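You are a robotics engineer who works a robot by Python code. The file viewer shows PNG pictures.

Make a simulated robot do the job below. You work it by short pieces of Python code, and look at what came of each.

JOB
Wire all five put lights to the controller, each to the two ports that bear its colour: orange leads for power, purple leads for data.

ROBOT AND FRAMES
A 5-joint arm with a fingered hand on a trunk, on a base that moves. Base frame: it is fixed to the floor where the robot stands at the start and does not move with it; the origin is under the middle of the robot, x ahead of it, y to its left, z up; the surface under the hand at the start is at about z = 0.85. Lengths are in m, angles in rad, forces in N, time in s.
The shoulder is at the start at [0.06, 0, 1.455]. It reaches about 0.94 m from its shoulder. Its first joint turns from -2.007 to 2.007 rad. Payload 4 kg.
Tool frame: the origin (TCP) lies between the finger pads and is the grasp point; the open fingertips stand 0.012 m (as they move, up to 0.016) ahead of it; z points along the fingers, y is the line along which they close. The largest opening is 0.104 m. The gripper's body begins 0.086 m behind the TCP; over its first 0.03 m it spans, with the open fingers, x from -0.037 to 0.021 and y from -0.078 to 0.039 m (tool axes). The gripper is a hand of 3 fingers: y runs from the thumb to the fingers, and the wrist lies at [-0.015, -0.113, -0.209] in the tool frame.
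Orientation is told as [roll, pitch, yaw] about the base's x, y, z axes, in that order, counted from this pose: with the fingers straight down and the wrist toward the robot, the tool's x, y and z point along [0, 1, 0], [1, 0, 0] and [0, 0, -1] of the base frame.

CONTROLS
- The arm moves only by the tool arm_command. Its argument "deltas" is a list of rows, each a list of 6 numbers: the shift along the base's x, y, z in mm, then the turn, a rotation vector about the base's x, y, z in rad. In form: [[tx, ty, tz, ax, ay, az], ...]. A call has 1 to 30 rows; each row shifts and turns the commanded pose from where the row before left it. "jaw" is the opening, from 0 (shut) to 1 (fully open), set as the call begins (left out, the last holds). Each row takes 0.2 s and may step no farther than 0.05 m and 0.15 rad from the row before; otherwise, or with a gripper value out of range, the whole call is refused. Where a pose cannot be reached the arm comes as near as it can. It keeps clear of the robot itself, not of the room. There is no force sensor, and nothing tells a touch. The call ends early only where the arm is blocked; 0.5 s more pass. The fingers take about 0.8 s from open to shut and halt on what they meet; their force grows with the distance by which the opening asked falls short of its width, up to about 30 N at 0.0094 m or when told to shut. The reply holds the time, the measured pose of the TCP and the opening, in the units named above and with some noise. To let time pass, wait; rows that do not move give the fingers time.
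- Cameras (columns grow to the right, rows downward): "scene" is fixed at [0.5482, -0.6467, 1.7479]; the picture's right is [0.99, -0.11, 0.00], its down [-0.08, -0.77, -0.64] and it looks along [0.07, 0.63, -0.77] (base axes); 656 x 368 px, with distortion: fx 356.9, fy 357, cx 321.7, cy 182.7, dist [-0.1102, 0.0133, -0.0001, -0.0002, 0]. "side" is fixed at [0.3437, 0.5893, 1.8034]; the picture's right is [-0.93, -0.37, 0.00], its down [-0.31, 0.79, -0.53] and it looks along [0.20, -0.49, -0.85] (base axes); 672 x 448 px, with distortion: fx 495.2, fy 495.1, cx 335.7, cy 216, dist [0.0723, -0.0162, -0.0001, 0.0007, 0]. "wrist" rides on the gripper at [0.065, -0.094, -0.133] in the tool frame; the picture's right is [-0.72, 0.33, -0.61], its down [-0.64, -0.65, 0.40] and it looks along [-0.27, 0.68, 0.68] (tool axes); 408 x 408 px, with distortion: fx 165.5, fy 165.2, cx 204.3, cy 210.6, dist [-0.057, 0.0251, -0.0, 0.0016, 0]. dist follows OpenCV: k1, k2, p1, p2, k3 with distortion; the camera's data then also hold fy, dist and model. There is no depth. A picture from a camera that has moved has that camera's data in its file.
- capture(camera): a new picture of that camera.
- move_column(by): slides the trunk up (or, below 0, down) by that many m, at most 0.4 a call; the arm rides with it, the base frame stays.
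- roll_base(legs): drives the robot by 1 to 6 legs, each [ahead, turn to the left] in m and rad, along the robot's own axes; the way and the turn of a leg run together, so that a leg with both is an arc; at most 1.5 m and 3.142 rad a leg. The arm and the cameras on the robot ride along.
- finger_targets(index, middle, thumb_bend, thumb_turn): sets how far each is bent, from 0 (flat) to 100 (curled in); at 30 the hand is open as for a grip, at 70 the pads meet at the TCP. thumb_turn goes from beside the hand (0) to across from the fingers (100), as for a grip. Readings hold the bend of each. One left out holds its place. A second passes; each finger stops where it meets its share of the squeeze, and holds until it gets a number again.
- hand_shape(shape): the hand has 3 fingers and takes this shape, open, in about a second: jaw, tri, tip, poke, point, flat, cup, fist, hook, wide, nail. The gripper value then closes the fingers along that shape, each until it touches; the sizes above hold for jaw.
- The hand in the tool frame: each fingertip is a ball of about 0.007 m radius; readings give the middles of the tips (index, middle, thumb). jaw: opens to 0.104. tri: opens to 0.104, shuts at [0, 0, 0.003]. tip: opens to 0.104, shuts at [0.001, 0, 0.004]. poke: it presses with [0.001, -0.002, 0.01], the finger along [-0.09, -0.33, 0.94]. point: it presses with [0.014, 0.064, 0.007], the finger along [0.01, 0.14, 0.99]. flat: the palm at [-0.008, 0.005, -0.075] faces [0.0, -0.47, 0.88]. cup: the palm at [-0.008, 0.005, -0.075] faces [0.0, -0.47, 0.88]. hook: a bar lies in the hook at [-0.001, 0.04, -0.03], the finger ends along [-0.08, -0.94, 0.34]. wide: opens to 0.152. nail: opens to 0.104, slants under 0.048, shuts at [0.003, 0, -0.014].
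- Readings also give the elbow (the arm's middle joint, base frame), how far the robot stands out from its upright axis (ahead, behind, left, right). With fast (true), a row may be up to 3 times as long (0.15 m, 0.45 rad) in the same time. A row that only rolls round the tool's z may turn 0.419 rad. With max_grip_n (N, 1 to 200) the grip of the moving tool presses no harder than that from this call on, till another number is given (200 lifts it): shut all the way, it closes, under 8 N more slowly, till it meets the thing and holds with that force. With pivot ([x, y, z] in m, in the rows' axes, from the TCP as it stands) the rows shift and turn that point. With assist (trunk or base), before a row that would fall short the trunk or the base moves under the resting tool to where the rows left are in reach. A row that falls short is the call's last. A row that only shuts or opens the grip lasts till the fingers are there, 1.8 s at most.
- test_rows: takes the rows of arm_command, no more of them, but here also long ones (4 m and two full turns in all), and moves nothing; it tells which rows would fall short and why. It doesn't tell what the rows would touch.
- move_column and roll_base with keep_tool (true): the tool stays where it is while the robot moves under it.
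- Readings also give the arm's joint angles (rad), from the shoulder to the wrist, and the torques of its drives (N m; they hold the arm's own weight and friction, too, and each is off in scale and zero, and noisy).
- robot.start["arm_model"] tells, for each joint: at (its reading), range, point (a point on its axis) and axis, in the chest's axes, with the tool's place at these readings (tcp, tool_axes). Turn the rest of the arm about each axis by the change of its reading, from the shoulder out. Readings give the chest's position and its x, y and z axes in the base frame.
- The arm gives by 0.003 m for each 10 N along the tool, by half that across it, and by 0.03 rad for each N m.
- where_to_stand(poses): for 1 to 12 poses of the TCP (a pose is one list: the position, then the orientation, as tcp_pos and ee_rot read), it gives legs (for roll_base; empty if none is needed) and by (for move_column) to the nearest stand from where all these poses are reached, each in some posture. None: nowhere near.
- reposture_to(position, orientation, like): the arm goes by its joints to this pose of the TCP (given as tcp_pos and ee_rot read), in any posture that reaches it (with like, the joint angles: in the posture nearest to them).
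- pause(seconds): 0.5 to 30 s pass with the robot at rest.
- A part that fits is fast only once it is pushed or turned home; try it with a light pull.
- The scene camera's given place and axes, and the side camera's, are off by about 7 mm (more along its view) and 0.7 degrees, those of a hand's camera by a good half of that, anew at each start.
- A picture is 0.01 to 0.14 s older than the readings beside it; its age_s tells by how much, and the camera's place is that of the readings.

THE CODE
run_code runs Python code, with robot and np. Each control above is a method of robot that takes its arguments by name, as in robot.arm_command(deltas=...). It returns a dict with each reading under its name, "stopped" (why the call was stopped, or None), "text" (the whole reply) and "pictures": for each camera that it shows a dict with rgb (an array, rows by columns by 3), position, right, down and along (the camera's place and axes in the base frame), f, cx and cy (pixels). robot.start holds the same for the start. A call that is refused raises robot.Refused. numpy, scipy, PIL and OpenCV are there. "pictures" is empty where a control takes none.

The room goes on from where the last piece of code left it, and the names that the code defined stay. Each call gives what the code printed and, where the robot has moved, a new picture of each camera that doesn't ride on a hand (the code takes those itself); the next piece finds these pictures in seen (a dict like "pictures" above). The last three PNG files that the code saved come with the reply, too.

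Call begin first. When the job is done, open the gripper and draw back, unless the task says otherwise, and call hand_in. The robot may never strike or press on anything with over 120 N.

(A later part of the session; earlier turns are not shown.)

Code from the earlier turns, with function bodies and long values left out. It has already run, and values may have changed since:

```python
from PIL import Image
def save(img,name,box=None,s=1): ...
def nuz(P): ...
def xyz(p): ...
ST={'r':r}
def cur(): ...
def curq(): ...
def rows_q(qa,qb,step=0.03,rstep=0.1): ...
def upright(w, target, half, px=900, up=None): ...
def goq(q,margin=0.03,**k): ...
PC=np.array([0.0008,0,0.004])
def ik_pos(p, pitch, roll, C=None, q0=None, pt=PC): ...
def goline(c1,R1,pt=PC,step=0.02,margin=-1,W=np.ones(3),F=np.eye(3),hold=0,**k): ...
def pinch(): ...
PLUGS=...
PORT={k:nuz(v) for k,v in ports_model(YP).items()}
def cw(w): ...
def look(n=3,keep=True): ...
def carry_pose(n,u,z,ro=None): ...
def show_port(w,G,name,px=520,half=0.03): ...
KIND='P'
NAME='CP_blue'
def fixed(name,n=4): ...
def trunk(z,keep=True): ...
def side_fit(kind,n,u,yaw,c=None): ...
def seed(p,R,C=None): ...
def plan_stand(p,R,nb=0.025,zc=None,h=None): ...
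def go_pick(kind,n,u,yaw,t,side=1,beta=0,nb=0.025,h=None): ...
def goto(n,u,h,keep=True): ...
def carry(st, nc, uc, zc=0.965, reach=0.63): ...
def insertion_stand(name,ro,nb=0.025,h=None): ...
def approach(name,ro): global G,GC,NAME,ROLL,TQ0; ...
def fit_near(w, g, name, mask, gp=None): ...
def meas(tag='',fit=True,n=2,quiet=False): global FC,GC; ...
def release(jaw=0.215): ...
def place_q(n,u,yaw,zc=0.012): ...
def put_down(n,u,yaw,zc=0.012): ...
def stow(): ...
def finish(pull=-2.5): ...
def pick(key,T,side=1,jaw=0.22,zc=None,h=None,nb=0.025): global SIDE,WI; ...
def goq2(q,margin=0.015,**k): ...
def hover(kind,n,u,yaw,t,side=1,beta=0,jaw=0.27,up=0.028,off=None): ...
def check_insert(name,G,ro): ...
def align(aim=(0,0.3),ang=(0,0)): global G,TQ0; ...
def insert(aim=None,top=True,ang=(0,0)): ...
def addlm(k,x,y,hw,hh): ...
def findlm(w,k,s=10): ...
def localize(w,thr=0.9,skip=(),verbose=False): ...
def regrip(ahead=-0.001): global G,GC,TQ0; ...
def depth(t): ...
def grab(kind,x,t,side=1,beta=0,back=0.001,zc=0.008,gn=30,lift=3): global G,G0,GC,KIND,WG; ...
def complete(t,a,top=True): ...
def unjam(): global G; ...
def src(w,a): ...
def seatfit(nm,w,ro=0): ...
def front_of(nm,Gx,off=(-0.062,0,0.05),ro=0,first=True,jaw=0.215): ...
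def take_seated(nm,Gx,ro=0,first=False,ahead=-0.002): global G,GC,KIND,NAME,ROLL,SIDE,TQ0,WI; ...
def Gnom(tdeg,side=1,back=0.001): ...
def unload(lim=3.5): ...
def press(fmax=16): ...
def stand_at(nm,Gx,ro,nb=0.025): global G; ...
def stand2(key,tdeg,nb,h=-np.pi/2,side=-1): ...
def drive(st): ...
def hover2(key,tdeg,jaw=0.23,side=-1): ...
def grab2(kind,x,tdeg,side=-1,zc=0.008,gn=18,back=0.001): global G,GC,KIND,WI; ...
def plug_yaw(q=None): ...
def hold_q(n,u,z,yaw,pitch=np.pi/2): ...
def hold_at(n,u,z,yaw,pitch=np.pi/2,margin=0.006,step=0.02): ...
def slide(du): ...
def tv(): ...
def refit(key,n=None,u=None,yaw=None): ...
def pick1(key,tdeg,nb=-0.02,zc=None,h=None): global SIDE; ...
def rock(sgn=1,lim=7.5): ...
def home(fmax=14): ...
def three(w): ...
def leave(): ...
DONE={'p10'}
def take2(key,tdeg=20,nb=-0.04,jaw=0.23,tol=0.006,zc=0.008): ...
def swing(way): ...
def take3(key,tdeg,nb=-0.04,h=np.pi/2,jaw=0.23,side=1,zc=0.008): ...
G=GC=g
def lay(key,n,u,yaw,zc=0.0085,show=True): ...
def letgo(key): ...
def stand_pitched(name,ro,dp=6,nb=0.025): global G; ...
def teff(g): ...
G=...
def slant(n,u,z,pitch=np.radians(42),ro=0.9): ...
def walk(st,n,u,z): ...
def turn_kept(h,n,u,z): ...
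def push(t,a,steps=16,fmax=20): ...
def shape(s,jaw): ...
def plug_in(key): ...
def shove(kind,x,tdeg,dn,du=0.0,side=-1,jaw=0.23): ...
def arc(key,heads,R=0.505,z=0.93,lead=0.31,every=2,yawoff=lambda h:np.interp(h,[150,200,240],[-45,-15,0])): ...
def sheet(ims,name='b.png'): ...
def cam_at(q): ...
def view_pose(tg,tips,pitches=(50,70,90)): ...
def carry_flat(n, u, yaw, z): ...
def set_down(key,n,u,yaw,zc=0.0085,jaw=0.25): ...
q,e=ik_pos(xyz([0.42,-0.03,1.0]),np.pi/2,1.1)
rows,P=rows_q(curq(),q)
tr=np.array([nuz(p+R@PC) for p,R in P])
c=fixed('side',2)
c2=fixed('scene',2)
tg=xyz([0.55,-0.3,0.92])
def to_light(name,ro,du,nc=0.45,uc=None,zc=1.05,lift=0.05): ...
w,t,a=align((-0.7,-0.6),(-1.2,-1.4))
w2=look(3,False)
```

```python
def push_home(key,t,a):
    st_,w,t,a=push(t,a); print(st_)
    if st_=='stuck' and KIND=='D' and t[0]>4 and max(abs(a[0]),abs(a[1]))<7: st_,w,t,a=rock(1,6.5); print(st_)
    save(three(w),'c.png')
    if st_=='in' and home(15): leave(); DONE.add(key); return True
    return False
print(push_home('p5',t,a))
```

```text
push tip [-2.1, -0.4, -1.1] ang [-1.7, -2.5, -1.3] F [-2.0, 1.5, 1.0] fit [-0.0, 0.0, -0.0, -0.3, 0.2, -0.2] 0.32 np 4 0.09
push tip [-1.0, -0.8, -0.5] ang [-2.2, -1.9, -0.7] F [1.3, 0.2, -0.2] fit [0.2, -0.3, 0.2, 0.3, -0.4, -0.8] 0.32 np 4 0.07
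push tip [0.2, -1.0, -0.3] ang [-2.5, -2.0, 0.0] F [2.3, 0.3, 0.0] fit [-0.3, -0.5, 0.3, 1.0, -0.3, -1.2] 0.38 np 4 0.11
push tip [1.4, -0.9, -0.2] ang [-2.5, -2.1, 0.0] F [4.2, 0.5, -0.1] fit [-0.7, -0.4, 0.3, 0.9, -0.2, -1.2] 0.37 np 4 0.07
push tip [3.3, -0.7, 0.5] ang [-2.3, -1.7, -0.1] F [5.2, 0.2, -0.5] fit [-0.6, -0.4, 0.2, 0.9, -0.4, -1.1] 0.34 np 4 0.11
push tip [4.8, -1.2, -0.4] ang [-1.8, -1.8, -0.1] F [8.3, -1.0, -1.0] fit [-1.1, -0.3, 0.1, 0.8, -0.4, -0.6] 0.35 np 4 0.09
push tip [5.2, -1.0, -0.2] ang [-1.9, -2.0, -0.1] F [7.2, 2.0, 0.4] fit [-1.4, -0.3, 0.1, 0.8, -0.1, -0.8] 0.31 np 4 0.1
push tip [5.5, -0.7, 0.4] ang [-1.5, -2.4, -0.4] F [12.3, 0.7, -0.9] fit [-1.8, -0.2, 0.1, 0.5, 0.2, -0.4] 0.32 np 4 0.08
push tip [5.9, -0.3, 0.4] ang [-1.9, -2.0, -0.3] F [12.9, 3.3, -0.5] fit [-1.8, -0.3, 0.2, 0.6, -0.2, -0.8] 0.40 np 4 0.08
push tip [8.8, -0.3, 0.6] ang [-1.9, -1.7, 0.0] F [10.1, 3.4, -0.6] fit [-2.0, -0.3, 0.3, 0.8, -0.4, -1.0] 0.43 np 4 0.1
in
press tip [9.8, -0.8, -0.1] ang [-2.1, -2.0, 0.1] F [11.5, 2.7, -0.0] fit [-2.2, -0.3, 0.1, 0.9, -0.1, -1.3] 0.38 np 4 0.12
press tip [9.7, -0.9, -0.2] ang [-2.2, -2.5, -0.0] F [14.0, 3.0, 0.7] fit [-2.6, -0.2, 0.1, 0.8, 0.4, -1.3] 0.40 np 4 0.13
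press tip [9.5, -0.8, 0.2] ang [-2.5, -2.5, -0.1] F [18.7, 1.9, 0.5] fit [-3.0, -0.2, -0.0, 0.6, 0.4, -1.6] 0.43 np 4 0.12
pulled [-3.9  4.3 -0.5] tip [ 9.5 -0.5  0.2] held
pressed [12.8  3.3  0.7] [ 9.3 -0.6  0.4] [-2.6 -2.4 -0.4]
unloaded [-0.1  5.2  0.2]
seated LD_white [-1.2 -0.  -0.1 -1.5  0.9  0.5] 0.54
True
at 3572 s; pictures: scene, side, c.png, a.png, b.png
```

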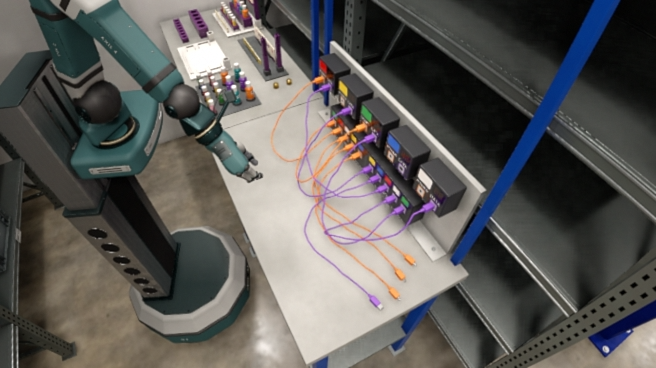

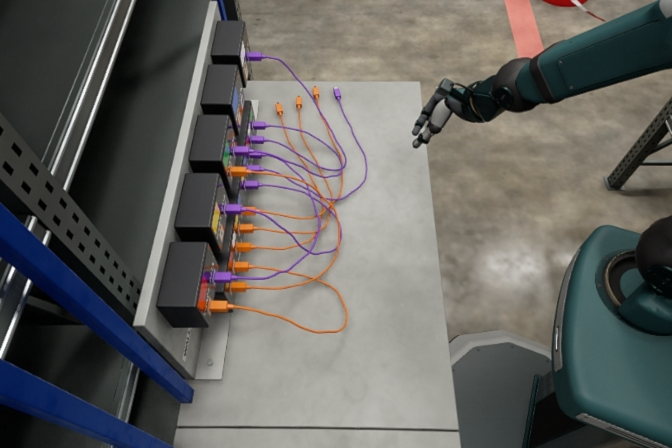

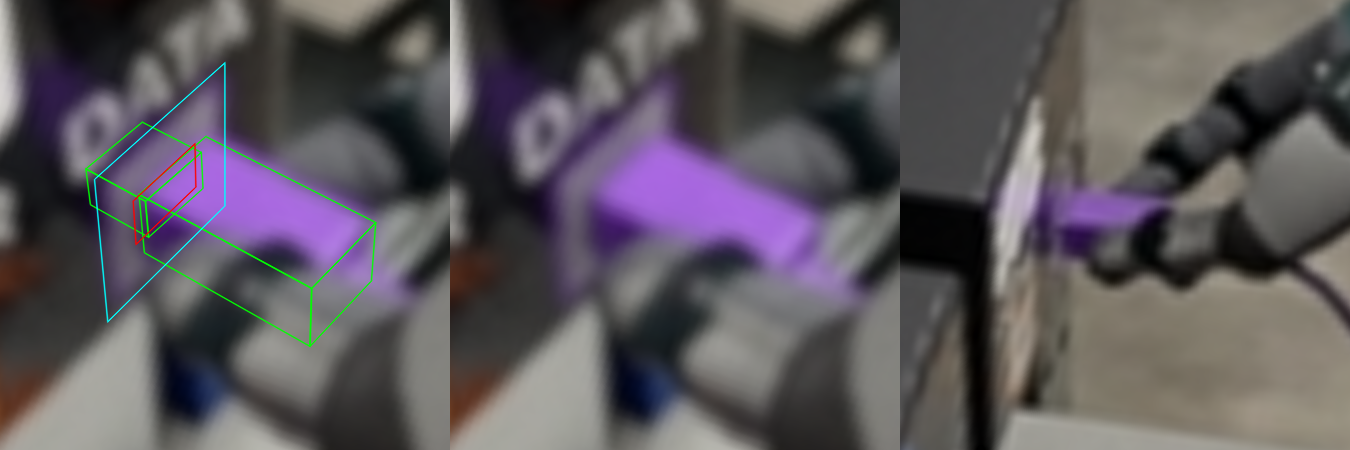

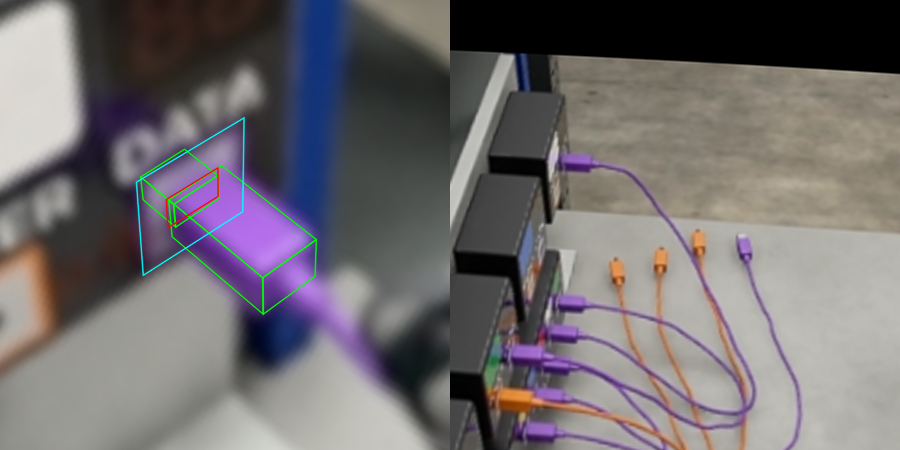

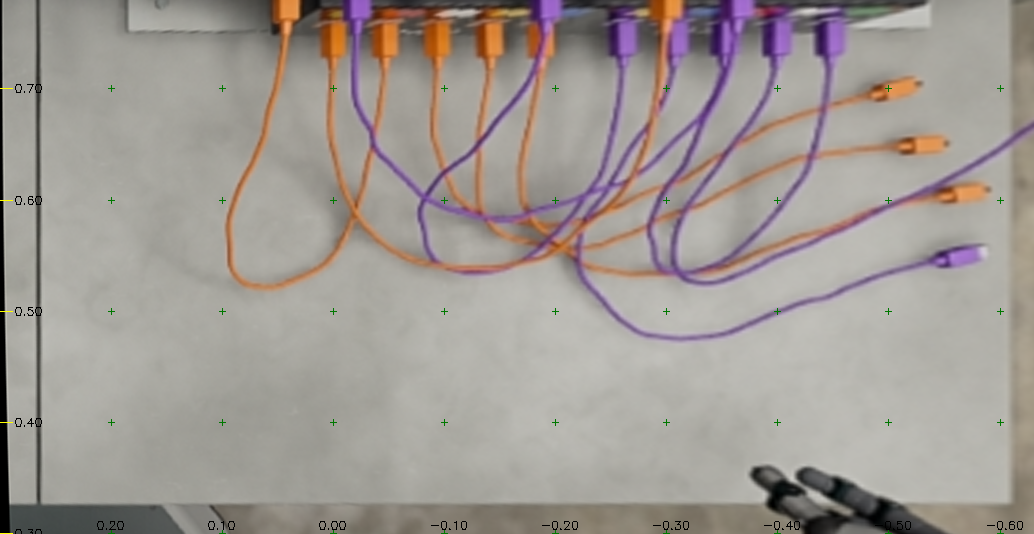

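```python
def held_ok():
    tp=np.array(ST['r']['fingertips']); print(tp.round(4).tolist()); return 0.019<tp[0,1]-tp[2,1]<0.029 and abs(tp[2,0])<0.004
shape('jaw',0.24)
take2('X',8,-0.03,jaw=0.24,zc=0.0083); assert held_ok()
ims_=[]
hold_at(0.46,-0.57,0.90,-105); hold_at(0.38,-0.575,0.915,-128); ims_.append(tv())
ims_+=arc('X',[216,205,194,183,172,161,151,142],R=0.50,z=0.925,every=2,yawoff=lambda h:np.interp(h,[140,155,180,215],[-43,-35,-15,0]))
hold_at(0.40,0.06,0.92,-280); ims_.append(tv()); sheet(ims_)
```

```text
X [  0.549   -0.559  -77.5308] 0.37
stand [-0.03  -0.524 -1.571] {'psi': np.float64(2.0), 'd': np.float64(0.465), 'reach': np.float64(0.484)} (np.float64(-0.0005), 'table', 8)
base [-0.029 -0.524 -1.571]
hover fit [ 0.5494 -0.5584] -78.3 0.45
down [-0.2  0.6 -0. ] dtq [ 0.1  1.8  0.9  0.3 -0.1] rot err [0.4 0.3 0.2]
closed pinch [ 0.5494 -0.5581  0.8588] w 0.01 tips [0.0058, 0.0121, 0.0034] [0.0006, -0.0124, 0.0028] tq [  0.2  -19.46  -3.61  -0.4    0.13]
lifted pinch [ 0.549  -0.557   0.8865] w 0.0096 tips [0.0058, 0.0105, 0.004] [0.0006, -0.0124, 0.0028] tq [ -0.05 -19.27  -4.13  -0.75   0.07]
[[0.0058, 0.0105, 0.004], [-0.0111, 0.0124, 0.0046], [0.0006, -0.0124, 0.0028]]
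hold [ 0.459 -0.572  0.903] yaw -105 q [-1.55  0.86  1.64  0.64  0.16] 
hold [ 0.38  -0.572  0.913] yaw -128 q [-1.52  0.66  2.01  0.46  0.53] 
hold [ 0.302 -0.55   0.924] yaw -144 q [-1.56  0.5   2.32  0.33  0.85] 
base [-0.029 -0.157 -1.569] pinch [ 0.301 -0.466  0.924] 
hold [ 0.253 -0.464  0.925] yaw -159 q [-0.78  0.59  2.11  0.44  0.33] 
base [-0.03  -0.068 -1.568] pinch [ 0.253 -0.376  0.925] 
hold [ 0.22  -0.374  0.926] yaw -175 q [-0.7   0.54  2.22  0.38  0.53] 
base [-0.031  0.026 -1.568] pinch [ 0.219 -0.279  0.926] 
hold [ 0.205 -0.281  0.927] yaw 169 q [-0.65  0.52  2.28  0.35  0.75] 
base [-0.03   0.12  -1.568] pinch [ 0.206 -0.186  0.925] 
hold [ 0.21  -0.185  0.925] yaw 151 q [-0.65  0.5   2.31  0.33  1.09] 
base [-0.031  0.215 -1.568] pinch [ 0.21  -0.089  0.925] 
hold [ 0.233 -0.092  0.926] yaw 131 q [-0.71  0.5   2.31  0.34  1.49] 
base [-0.03   0.298 -1.569] pinch [ 0.233 -0.01   0.927] 
hold [ 0.268 -0.012  0.925] yaw 114 q [-0.79  0.52  2.26  0.36  1.87] 
base [-0.031  0.362 -1.569] pinch [0.268 0.052 0.925] 
hold [0.312 0.055 0.925] yaw 100 q [-0.9   0.56  2.17  0.41  2.21] 
hold [0.4   0.06  0.919] yaw 80 q [-1.05  0.68  1.94  0.52  2.72]
at 3636 s; pictures: scene, side, a.png, b.png
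```

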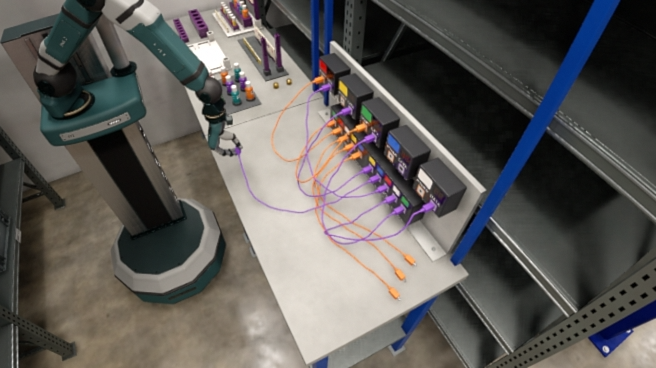

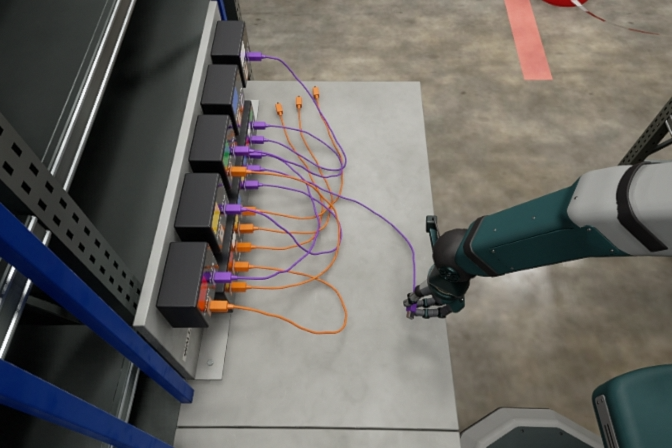

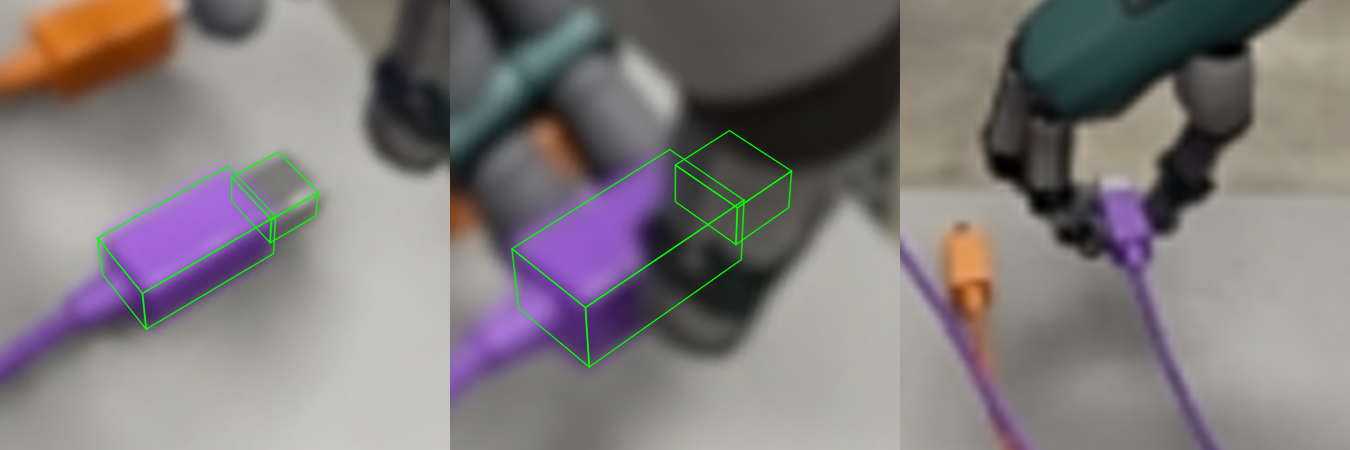

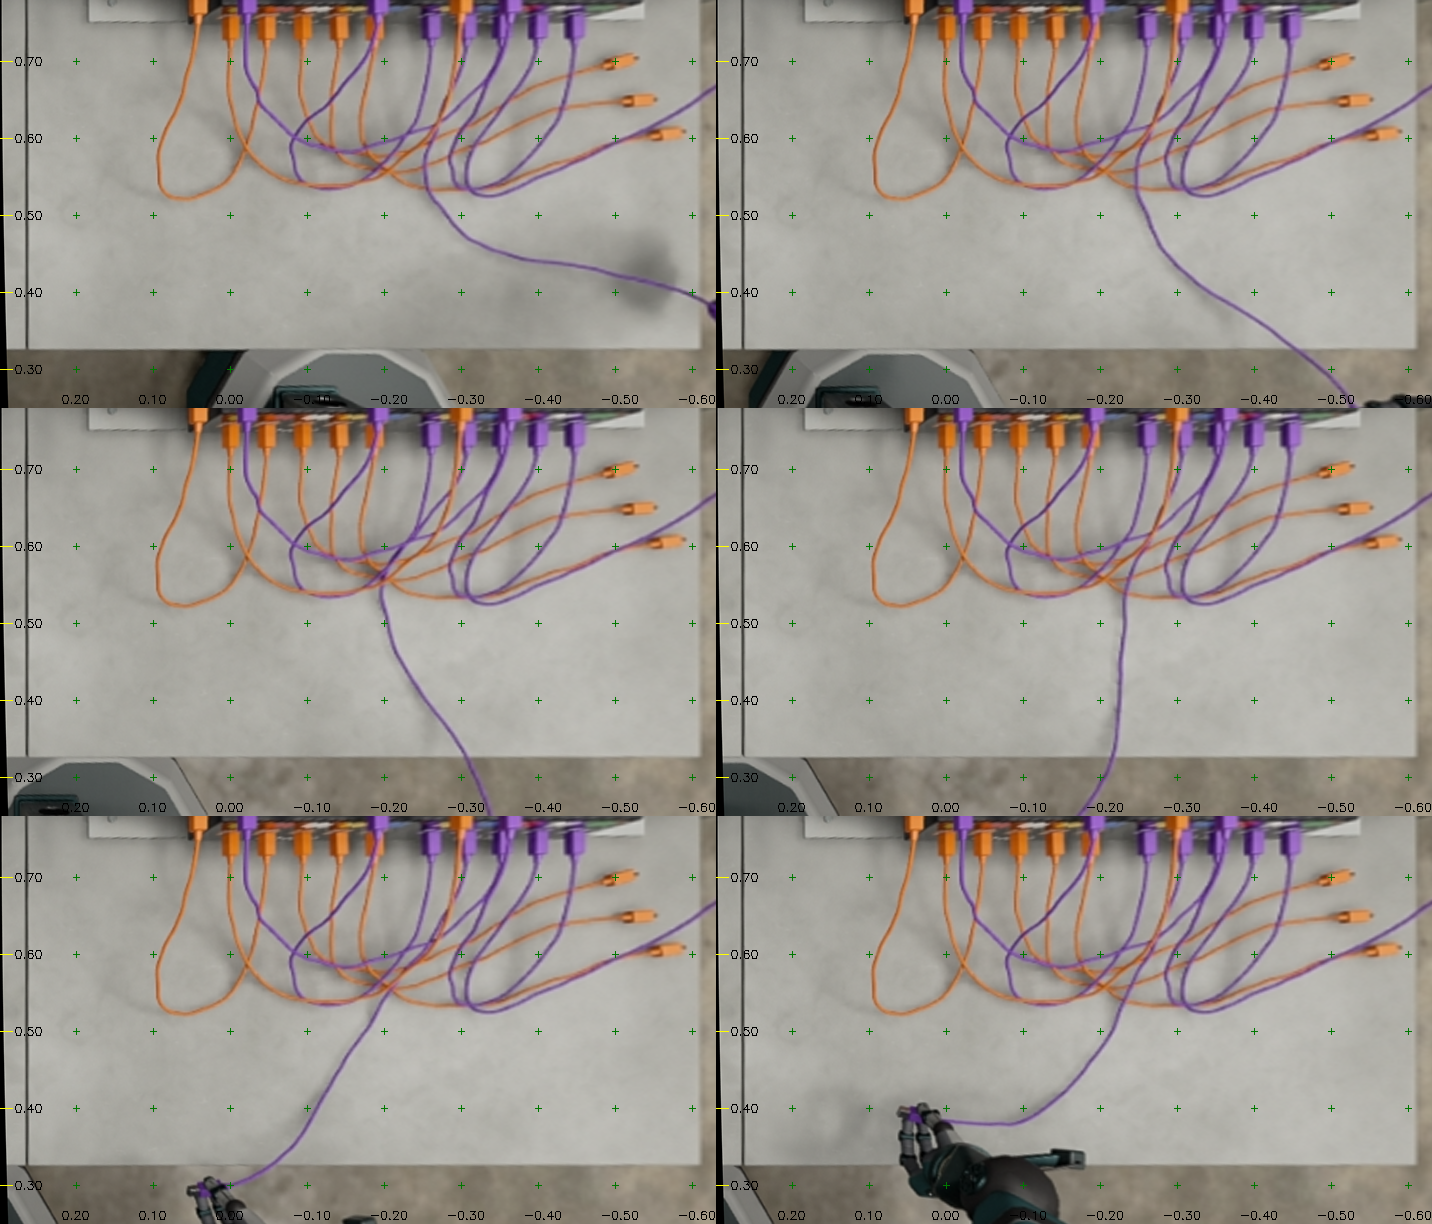

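```python
lay('X',0.43,0.065,76); letgo('X'); refit('X'); save(np.array(Image.open('a.png')),'b.png')
kd,n_,u_,y_=PLUGS['X']
if abs(n_-0.43)<0.008 and abs(u_-0.065)<0.008 and abs(y_-76)<16:
    shape('tip',0.22); pick1('X',57,nb=-0.08,zc=0.0074); print(teff(G),held_ok()); st,info=stand_pitched('LD_blue',0,3)
```

```text
lay stand [-0.032  0.335 -1.569] {'psi': np.float64(-23.7), 'd': np.float64(0.62), 'reach': np.float64(0.633)}
hold [0.429 0.065 0.922] yaw 76 q [-1.1   0.72  1.84  0.58  2.83] 
place: yaw 76 pitch 2 roll -1 6.696386401002726e-06 (np.float64(0.0023), 'table', 8)
q [-1.1   1.26  1.    1.53  2.86]
hold [0.432 0.067 1.022] yaw 76 q [-1.11  0.52  1.83  0.79  2.85] 
X [ 0.4294  0.0657 73.7897] 0.36
[-0.08  -0.293  0.45 ] {'psi': np.float64(31.9), 'd': np.float64(0.346), 'reach': np.float64(0.424)}
base [-0.082 -0.294  0.438]
stand [-0.08  -0.293  0.45 ] {'psi': np.float64(31.9), 'd': np.float64(0.346), 'reach': np.float64(0.424)}
base [-0.082 -0.294  0.438]
hover fit [0.4304 0.0645] 74.8 0.31
down [-0.2 -0.7  0.1] dtq [ 0.1 -0.1 -0.6  0.2 -0.1] rot err [-0.3 -0.4 -0.9]
closed pinch [0.4291 0.063  0.8585] w 0.0102 tips [0.0008, 0.0117, 0.0036] [0.0001, -0.0122, 0.0018] tq [ -0.12 -18.43  -1.69  -1.13   0.12]
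closed fit [ 0.5 -0.8] 2.5 0.39
G0 vs pinch [ 1.4 -0.1 -2.4]
lifted pinch [0.4298 0.0642 0.891 ] w 0.0102 tips [0.0008, 0.0117, 0.0036] [0.0001, -0.0122, 0.0018] tq [ -0.41 -18.77  -1.74  -1.13  -0.01]
lift fit [ 0.2 -0.1 -0.1  0.7  0.6 -1.1] 0.47
[[0.0008, 0.0117, 0.0036], [-0.0087, -0.0026, -0.0571], [0.0001, -0.0122, 0.0018]]
(np.float64(57.352935063181015), np.float64(-2.491946306979476)) True
insert stand [ 0.025  0.283 -0.45 ] {'psi': np.float64(-45.5), 'd': np.float64(0.661), 'reach': np.float64(0.662)} (np.float64(0.0186), 'lights', 8)
at 3683 s; pictures: scene, side, b.png, a.png
```

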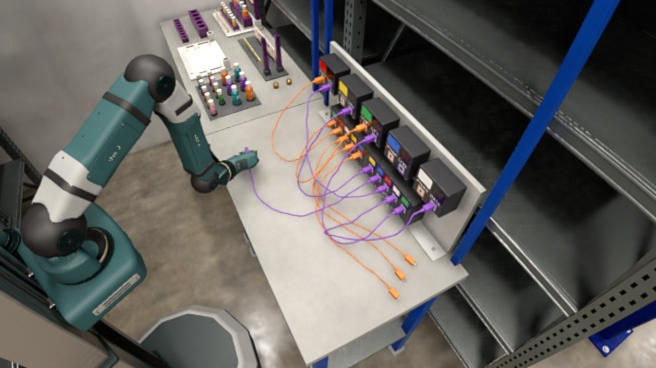

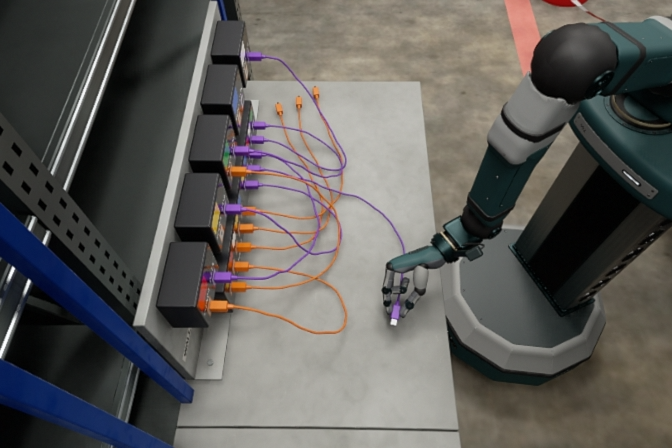

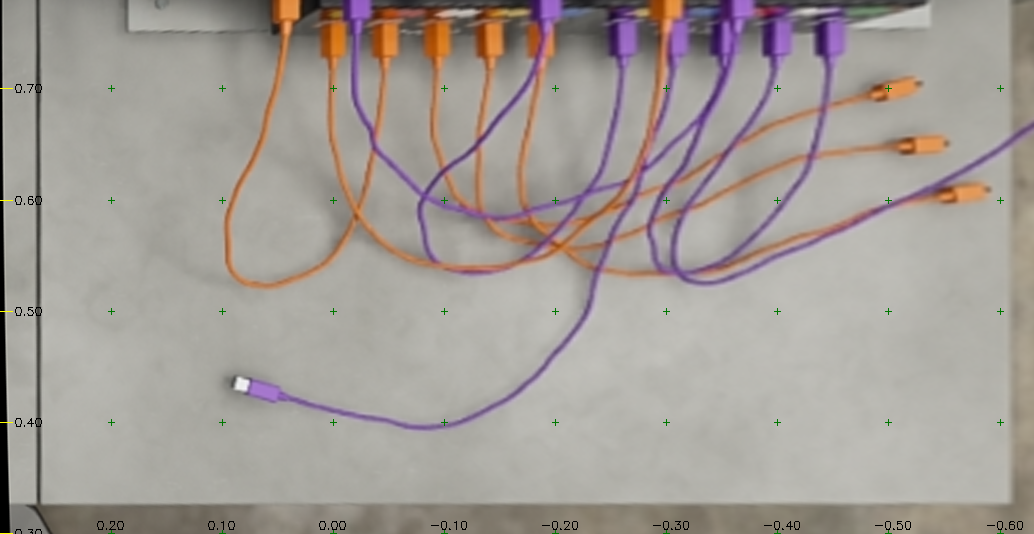

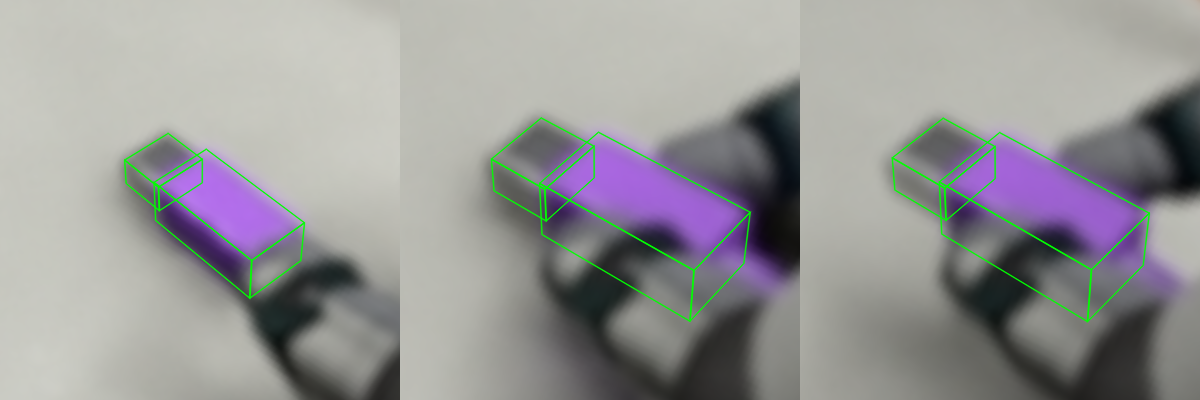

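```python
goline(pinch()+xyz([0.0,0,0.05]),cur()[1]); carry_pose(0.40,-0.04,1.0,ro=1.1)
to_light('LD_blue',0,0.595,nc=0.41,uc=-0.235,lift=0)
```

```text
carry -0.235 -0.235 -0.235
base [ 0.03   0.256 -0.368] t 3752.5
final q [ 0.4002  1.1613  0.9693 -0.1282  1.1887] err 0.0 [ 0.1 -0.1  0.3] clear (np.float64(0.0492), 'lights', 7) cam n [ 0.6586 -0.2326  1.1819]
far tip [-23.4, -0.5, 0.2] ang [-3.8, 0.4, -0.7] F [-0.1, 0.2, 0.1] fit [0.9, 0.3, -0.3, -0.4, -0.6, -2.7] 0.60 np 11 0.15
[56.8 -0. ]
at 3759 s; pictures: scene, side, a.png
```

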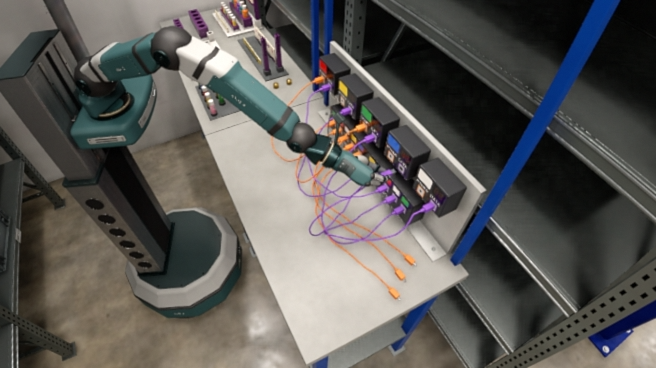

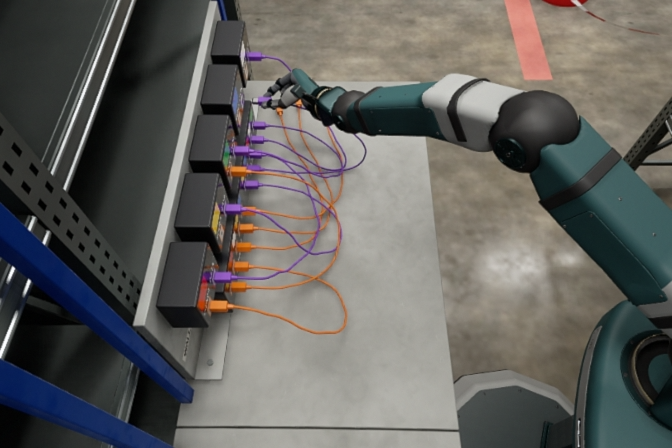

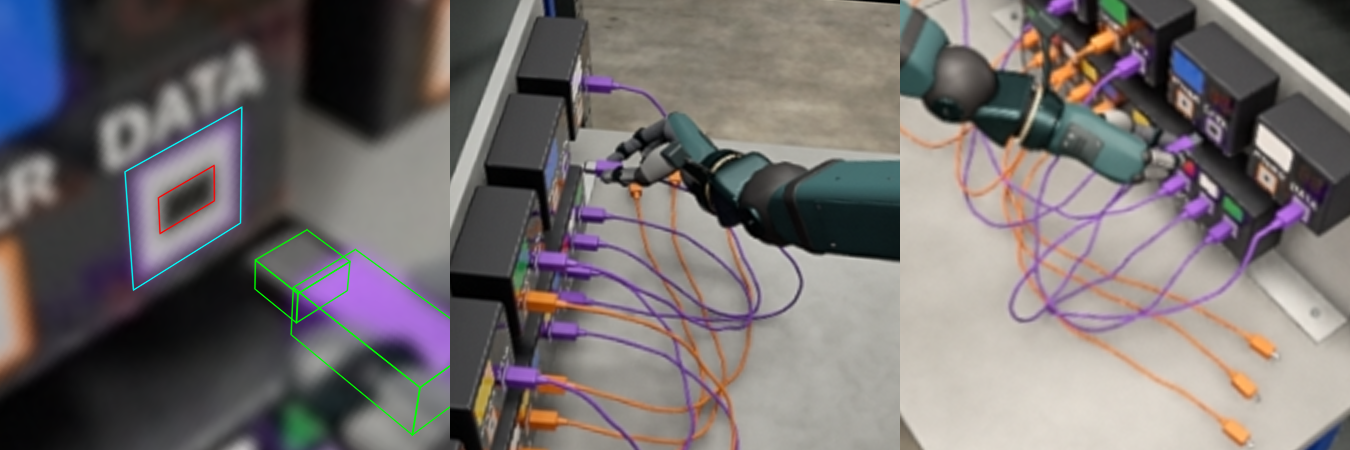

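```python
print(plug_in('X'))
```

```text
8mm tip [-9.4, -2.2, -1.2] ang [-3.6, -1.8, -0.6] F [-1.9, 2.1, 1.6] fit [-0.0, -0.0, -0.1, -0.2, 0.2, -0.6] 0.53 np 10 0.13
4mm tip [-4.5, -0.1, -0.6] ang [-3.1, -2.0, -0.2] F [-2.6, 2.9, 2.0] fit [-0.1, 0.1, 0.0, -0.1, 0.1, -0.4] 0.46 np 8 0.12
adj tip [-4.5, -0.1, -0.5] ang [-2.7, -1.7, -0.2] F [-0.3, 1.1, 0.7] fit [-0.1, -0.0, -0.1, -0.1, -0.2, 0.0] 0.46 np 8 0.13
adj tip [-3.3, -0.8, -0.8] ang [-2.7, -1.8, -0.2] F [-0.9, 1.2, 1.0] fit [-0.1, -0.0, -0.1, -0.1, -0.2, 0.0] 0.45 np 10 0.14
clear (np.float64(0.0661), 'lights', 7)
push tip [-1.4, -0.7, 0.0] ang [-3.2, -0.7, -0.6] F [0.4, -0.5, -0.5] fit [0.1, -0.1, 0.0, -0.4, -1.0, -0.6] 0.49 np 9 0.15
push tip [-0.9, -0.5, 0.5] ang [-2.8, -2.6, -0.1] F [2.1, 0.8, -0.3] fit [-0.3, -0.1, 0.0, -0.1, 0.9, -0.4] 0.49 np 4 0.12
push tip [0.5, -1.0, 0.0] ang [-2.7, -2.4, -0.3] F [3.7, 0.2, -1.3] fit [-0.4, -0.2, 0.1, -0.3, 0.7, -0.2] 0.44 np 7 0.14
push tip [2.5, -0.9, -0.2] ang [-2.0, -1.2, -0.2] F [5.0, -0.1, -1.9] fit [-0.6, -0.2, 0.0, -0.2, -0.3, 0.4] 0.46 np 9 0.14
push tip [3.9, -0.7, 0.2] ang [-1.2, -2.6, -0.0] F [4.5, 2.5, 0.3] fit [-0.9, -0.2, 0.1, 0.3, 0.9, 1.0] 0.45 np 9 0.19
push tip [4.6, -0.7, 0.2] ang [-0.7, -2.7, 0.1] F [7.2, 1.7, -0.5] fit [-1.1, -0.2, 0.1, 0.2, 1.0, 1.5] 0.44 np 7 0.15
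push tip [5.0, -0.1, 1.0] ang [-0.6, -1.7, 0.3] F [9.0, 2.4, -0.5] fit [-1.2, -0.2, 0.1, 0.4, 0.1, 1.5] 0.45 np 6 0.12
push tip [8.3, -0.8, -0.1] ang [-0.6, -2.8, 0.2] F [7.5, 2.3, 0.1] fit [-1.2, -0.2, 0.1, 0.2, 1.2, 1.5] 0.43 np 7 0.14
push tip [9.4, -1.1, -0.4] ang [-1.2, -2.7, 0.3] F [6.7, 2.5, 0.2] fit [-1.2, -0.3, 0.2, 0.4, 1.0, 0.8] 0.38 np 6 0.14
in
press tip [9.7, -1.3, -0.6] ang [-1.8, -3.1, 0.4] F [15.7, 0.0, -1.4] fit [-1.7, -0.2, 0.1, 0.4, 1.5, 0.2] 0.41 np 5 0.16
pulled [-6.7  2.9  1.3] tip [ 9.8 -1.4  0. ] held
pressed [10.7  3.1  2.4] [ 9.7 -0.8 -0.2] [-2.1 -3.2  0.7]
unloaded [0.  3.3 1.8]
seated LD_blue [-1.4 -0.6  0.  -0.3  1.5 -0.1] 0.39
True
at 3796 s; pictures: scene, side, c.png, a.png, b.png
```

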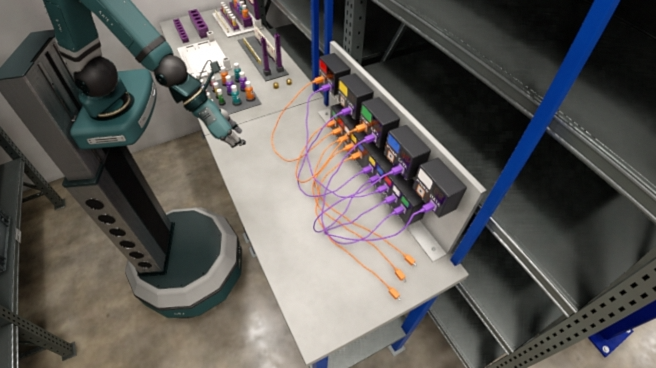

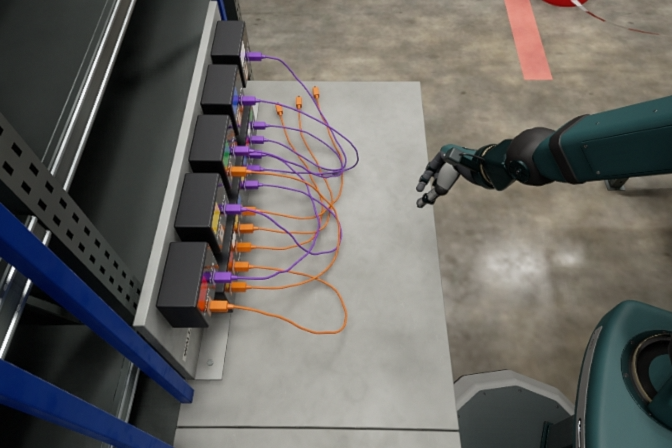

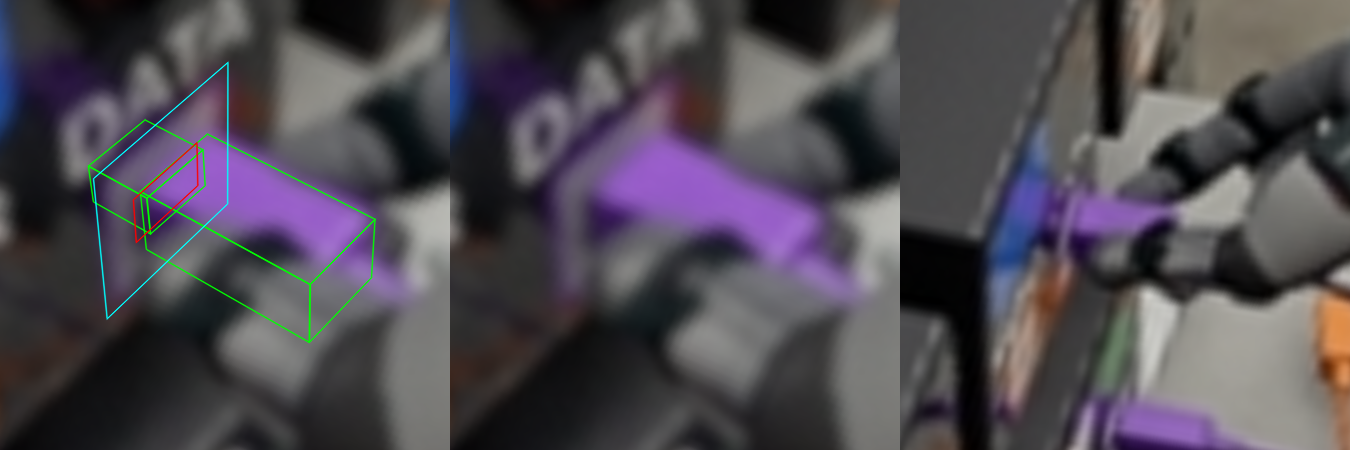

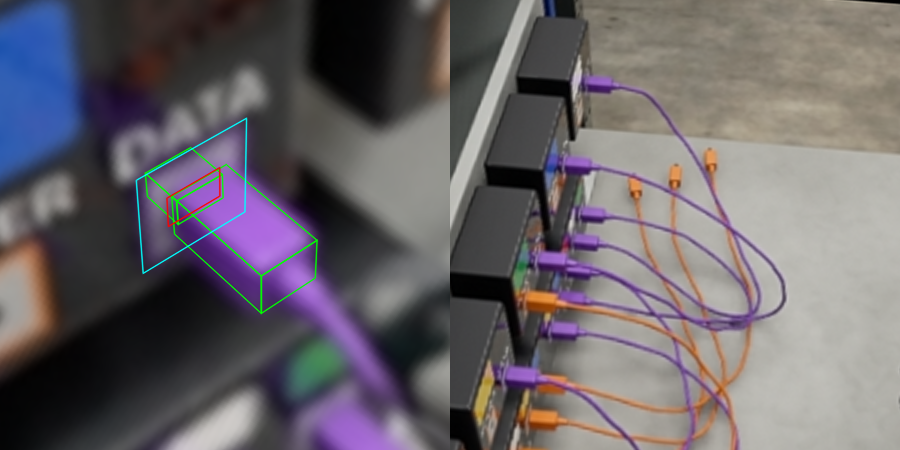

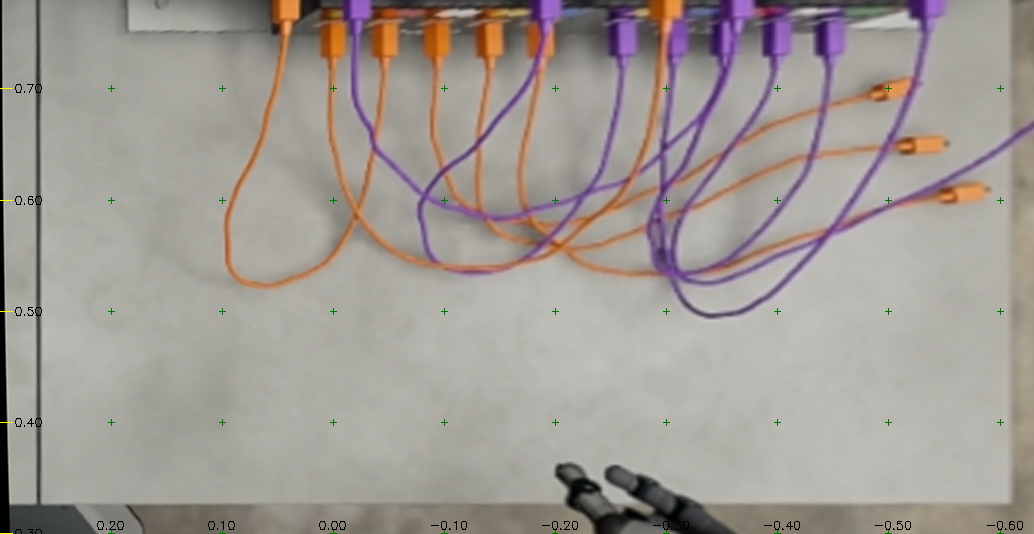

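```python
shape('jaw',0.24)
def take2(key,tdeg=20,nb=-0.04,jaw=0.23,tol=0.006,zc=0.008,fit=True):
    if fit: refit(key)
    st,info=stand2(key,tdeg,nb); assert info['reach']<0.68; drive(st)
    x,e,w,im0=hover2(key,tdeg,jaw); save(im0,'a.png'); kind,n,u,y=PLUGS[key]
    assert e<0.75 and np.hypot(x[0]-n,x[1]-u)<tol and abs(np.degrees(x[2])-y)<9
    im1=grab2(kind,x,tdeg,zc=zc); save(np.hstack([im0,im1,upright(fixed('side',2),pinch(),0.08,450)]),'a.png')
take2('o3',8,-0.02,jaw=0.24,zc=0.0084,fit=False); assert held_ok()
ims_=[]
carry_flat(0.53,-0.565,-95,0.885); hold_at(0.45,-0.55,0.895,-118); ims_.append(tv())
ims_+=arc('o3',[226,216,205,194,183,172,161,151,143],R=0.50,z=0.915,every=2,yawoff=lambda h:np.interp(h,[140,155,180,215],[-43,-35,-15,0]))
sheet(ims_)
```

```text
stand [-0.02  -0.497 -1.571] {'psi': np.float64(-1.1), 'd': np.float64(0.512), 'reach': np.float64(0.529)} (np.float64(-0.0011), 'table', 8)
base [-0.021 -0.499 -1.571]
hover fit [ 0.6049 -0.5636] -81.4 0.51
down [-0.8 -0.7  0.1] dtq [-1.2  0.1  0.3 -0.  -0.1] rot err [ 0.4 -0.   0.3]
closed pinch [ 0.6042 -0.5627  0.8599] w 0.008 tips [0.0056, 0.012, 0.0041] [-0.0002, -0.0114, 0.0033] tq [ -0.31 -19.53  -4.32  -0.52   0.06]
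lifted pinch [ 0.6053 -0.5623  0.8893] w 0.0075 tips [0.0056, 0.012, 0.0041] [-0.0002, -0.0114, 0.0033] tq [  0.06 -20.31  -4.93  -0.76   0.18]
[[0.0056, 0.012, 0.0041], [-0.0106, 0.0125, 0.0036], [-0.0002, -0.0114, 0.0033]]
place: yaw -95 pitch -9 roll -1 1.943510040223264e-05 (np.float64(0.0289), 'table', 8)
hold [ 0.45  -0.551  0.894] yaw -118 q [-1.53  0.83  1.74  0.58  0.36] 
base [-0.022 -0.451 -1.572] pinch [ 0.45  -0.503  0.895] 
hold [ 0.357 -0.501  0.914] yaw -134 q [-1.5   0.61  2.13  0.41  0.61] 
base [-0.02  -0.128 -1.569] pinch [ 0.358 -0.438  0.915] 
hold [ 0.3   -0.435  0.914] yaw -144 q [-0.86  0.67  1.98  0.48  0.15] 
base [-0.021 -0.046 -1.568] pinch [ 0.3   -0.353  0.913] 
hold [ 0.252 -0.355  0.916] yaw -159 q [-0.76  0.61  2.13  0.4   0.31] 
base [-0.022  0.044 -1.569] pinch [ 0.252 -0.264  0.915] 
hold [ 0.22  -0.263  0.915] yaw -175 q [-0.68  0.57  2.23  0.35  0.5 ] 
base [-0.02   0.14  -1.567] pinch [ 0.22  -0.169  0.916] 
hold [ 0.207 -0.166  0.915] yaw 169 q [-0.63  0.54  2.29  0.31  0.73] 
base [-0.022  0.234 -1.565] pinch [ 0.205 -0.072  0.915] 
hold [ 0.211 -0.074  0.916] yaw 150 q [-0.63  0.53  2.32  0.29  1.06] 
base [-0.022  0.327 -1.566] pinch [0.21  0.021 0.915] 
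hold [0.233 0.019 0.915] yaw 131 q [-0.68  0.53  2.32  0.3   1.46] 
base [-0.022  0.409 -1.567] pinch [0.232 0.1   0.915] 
hold [0.268 0.099 0.915] yaw 114 q [-0.77  0.55  2.27  0.32  1.84] 
base [-0.021  0.466 -1.567] pinch [0.268 0.157 0.915] 
hold [0.307 0.157 0.916] yaw 102 q [-0.86  0.57  2.2   0.36  2.15]
at 3862 s; pictures: scene, side, a.png, b.png
```

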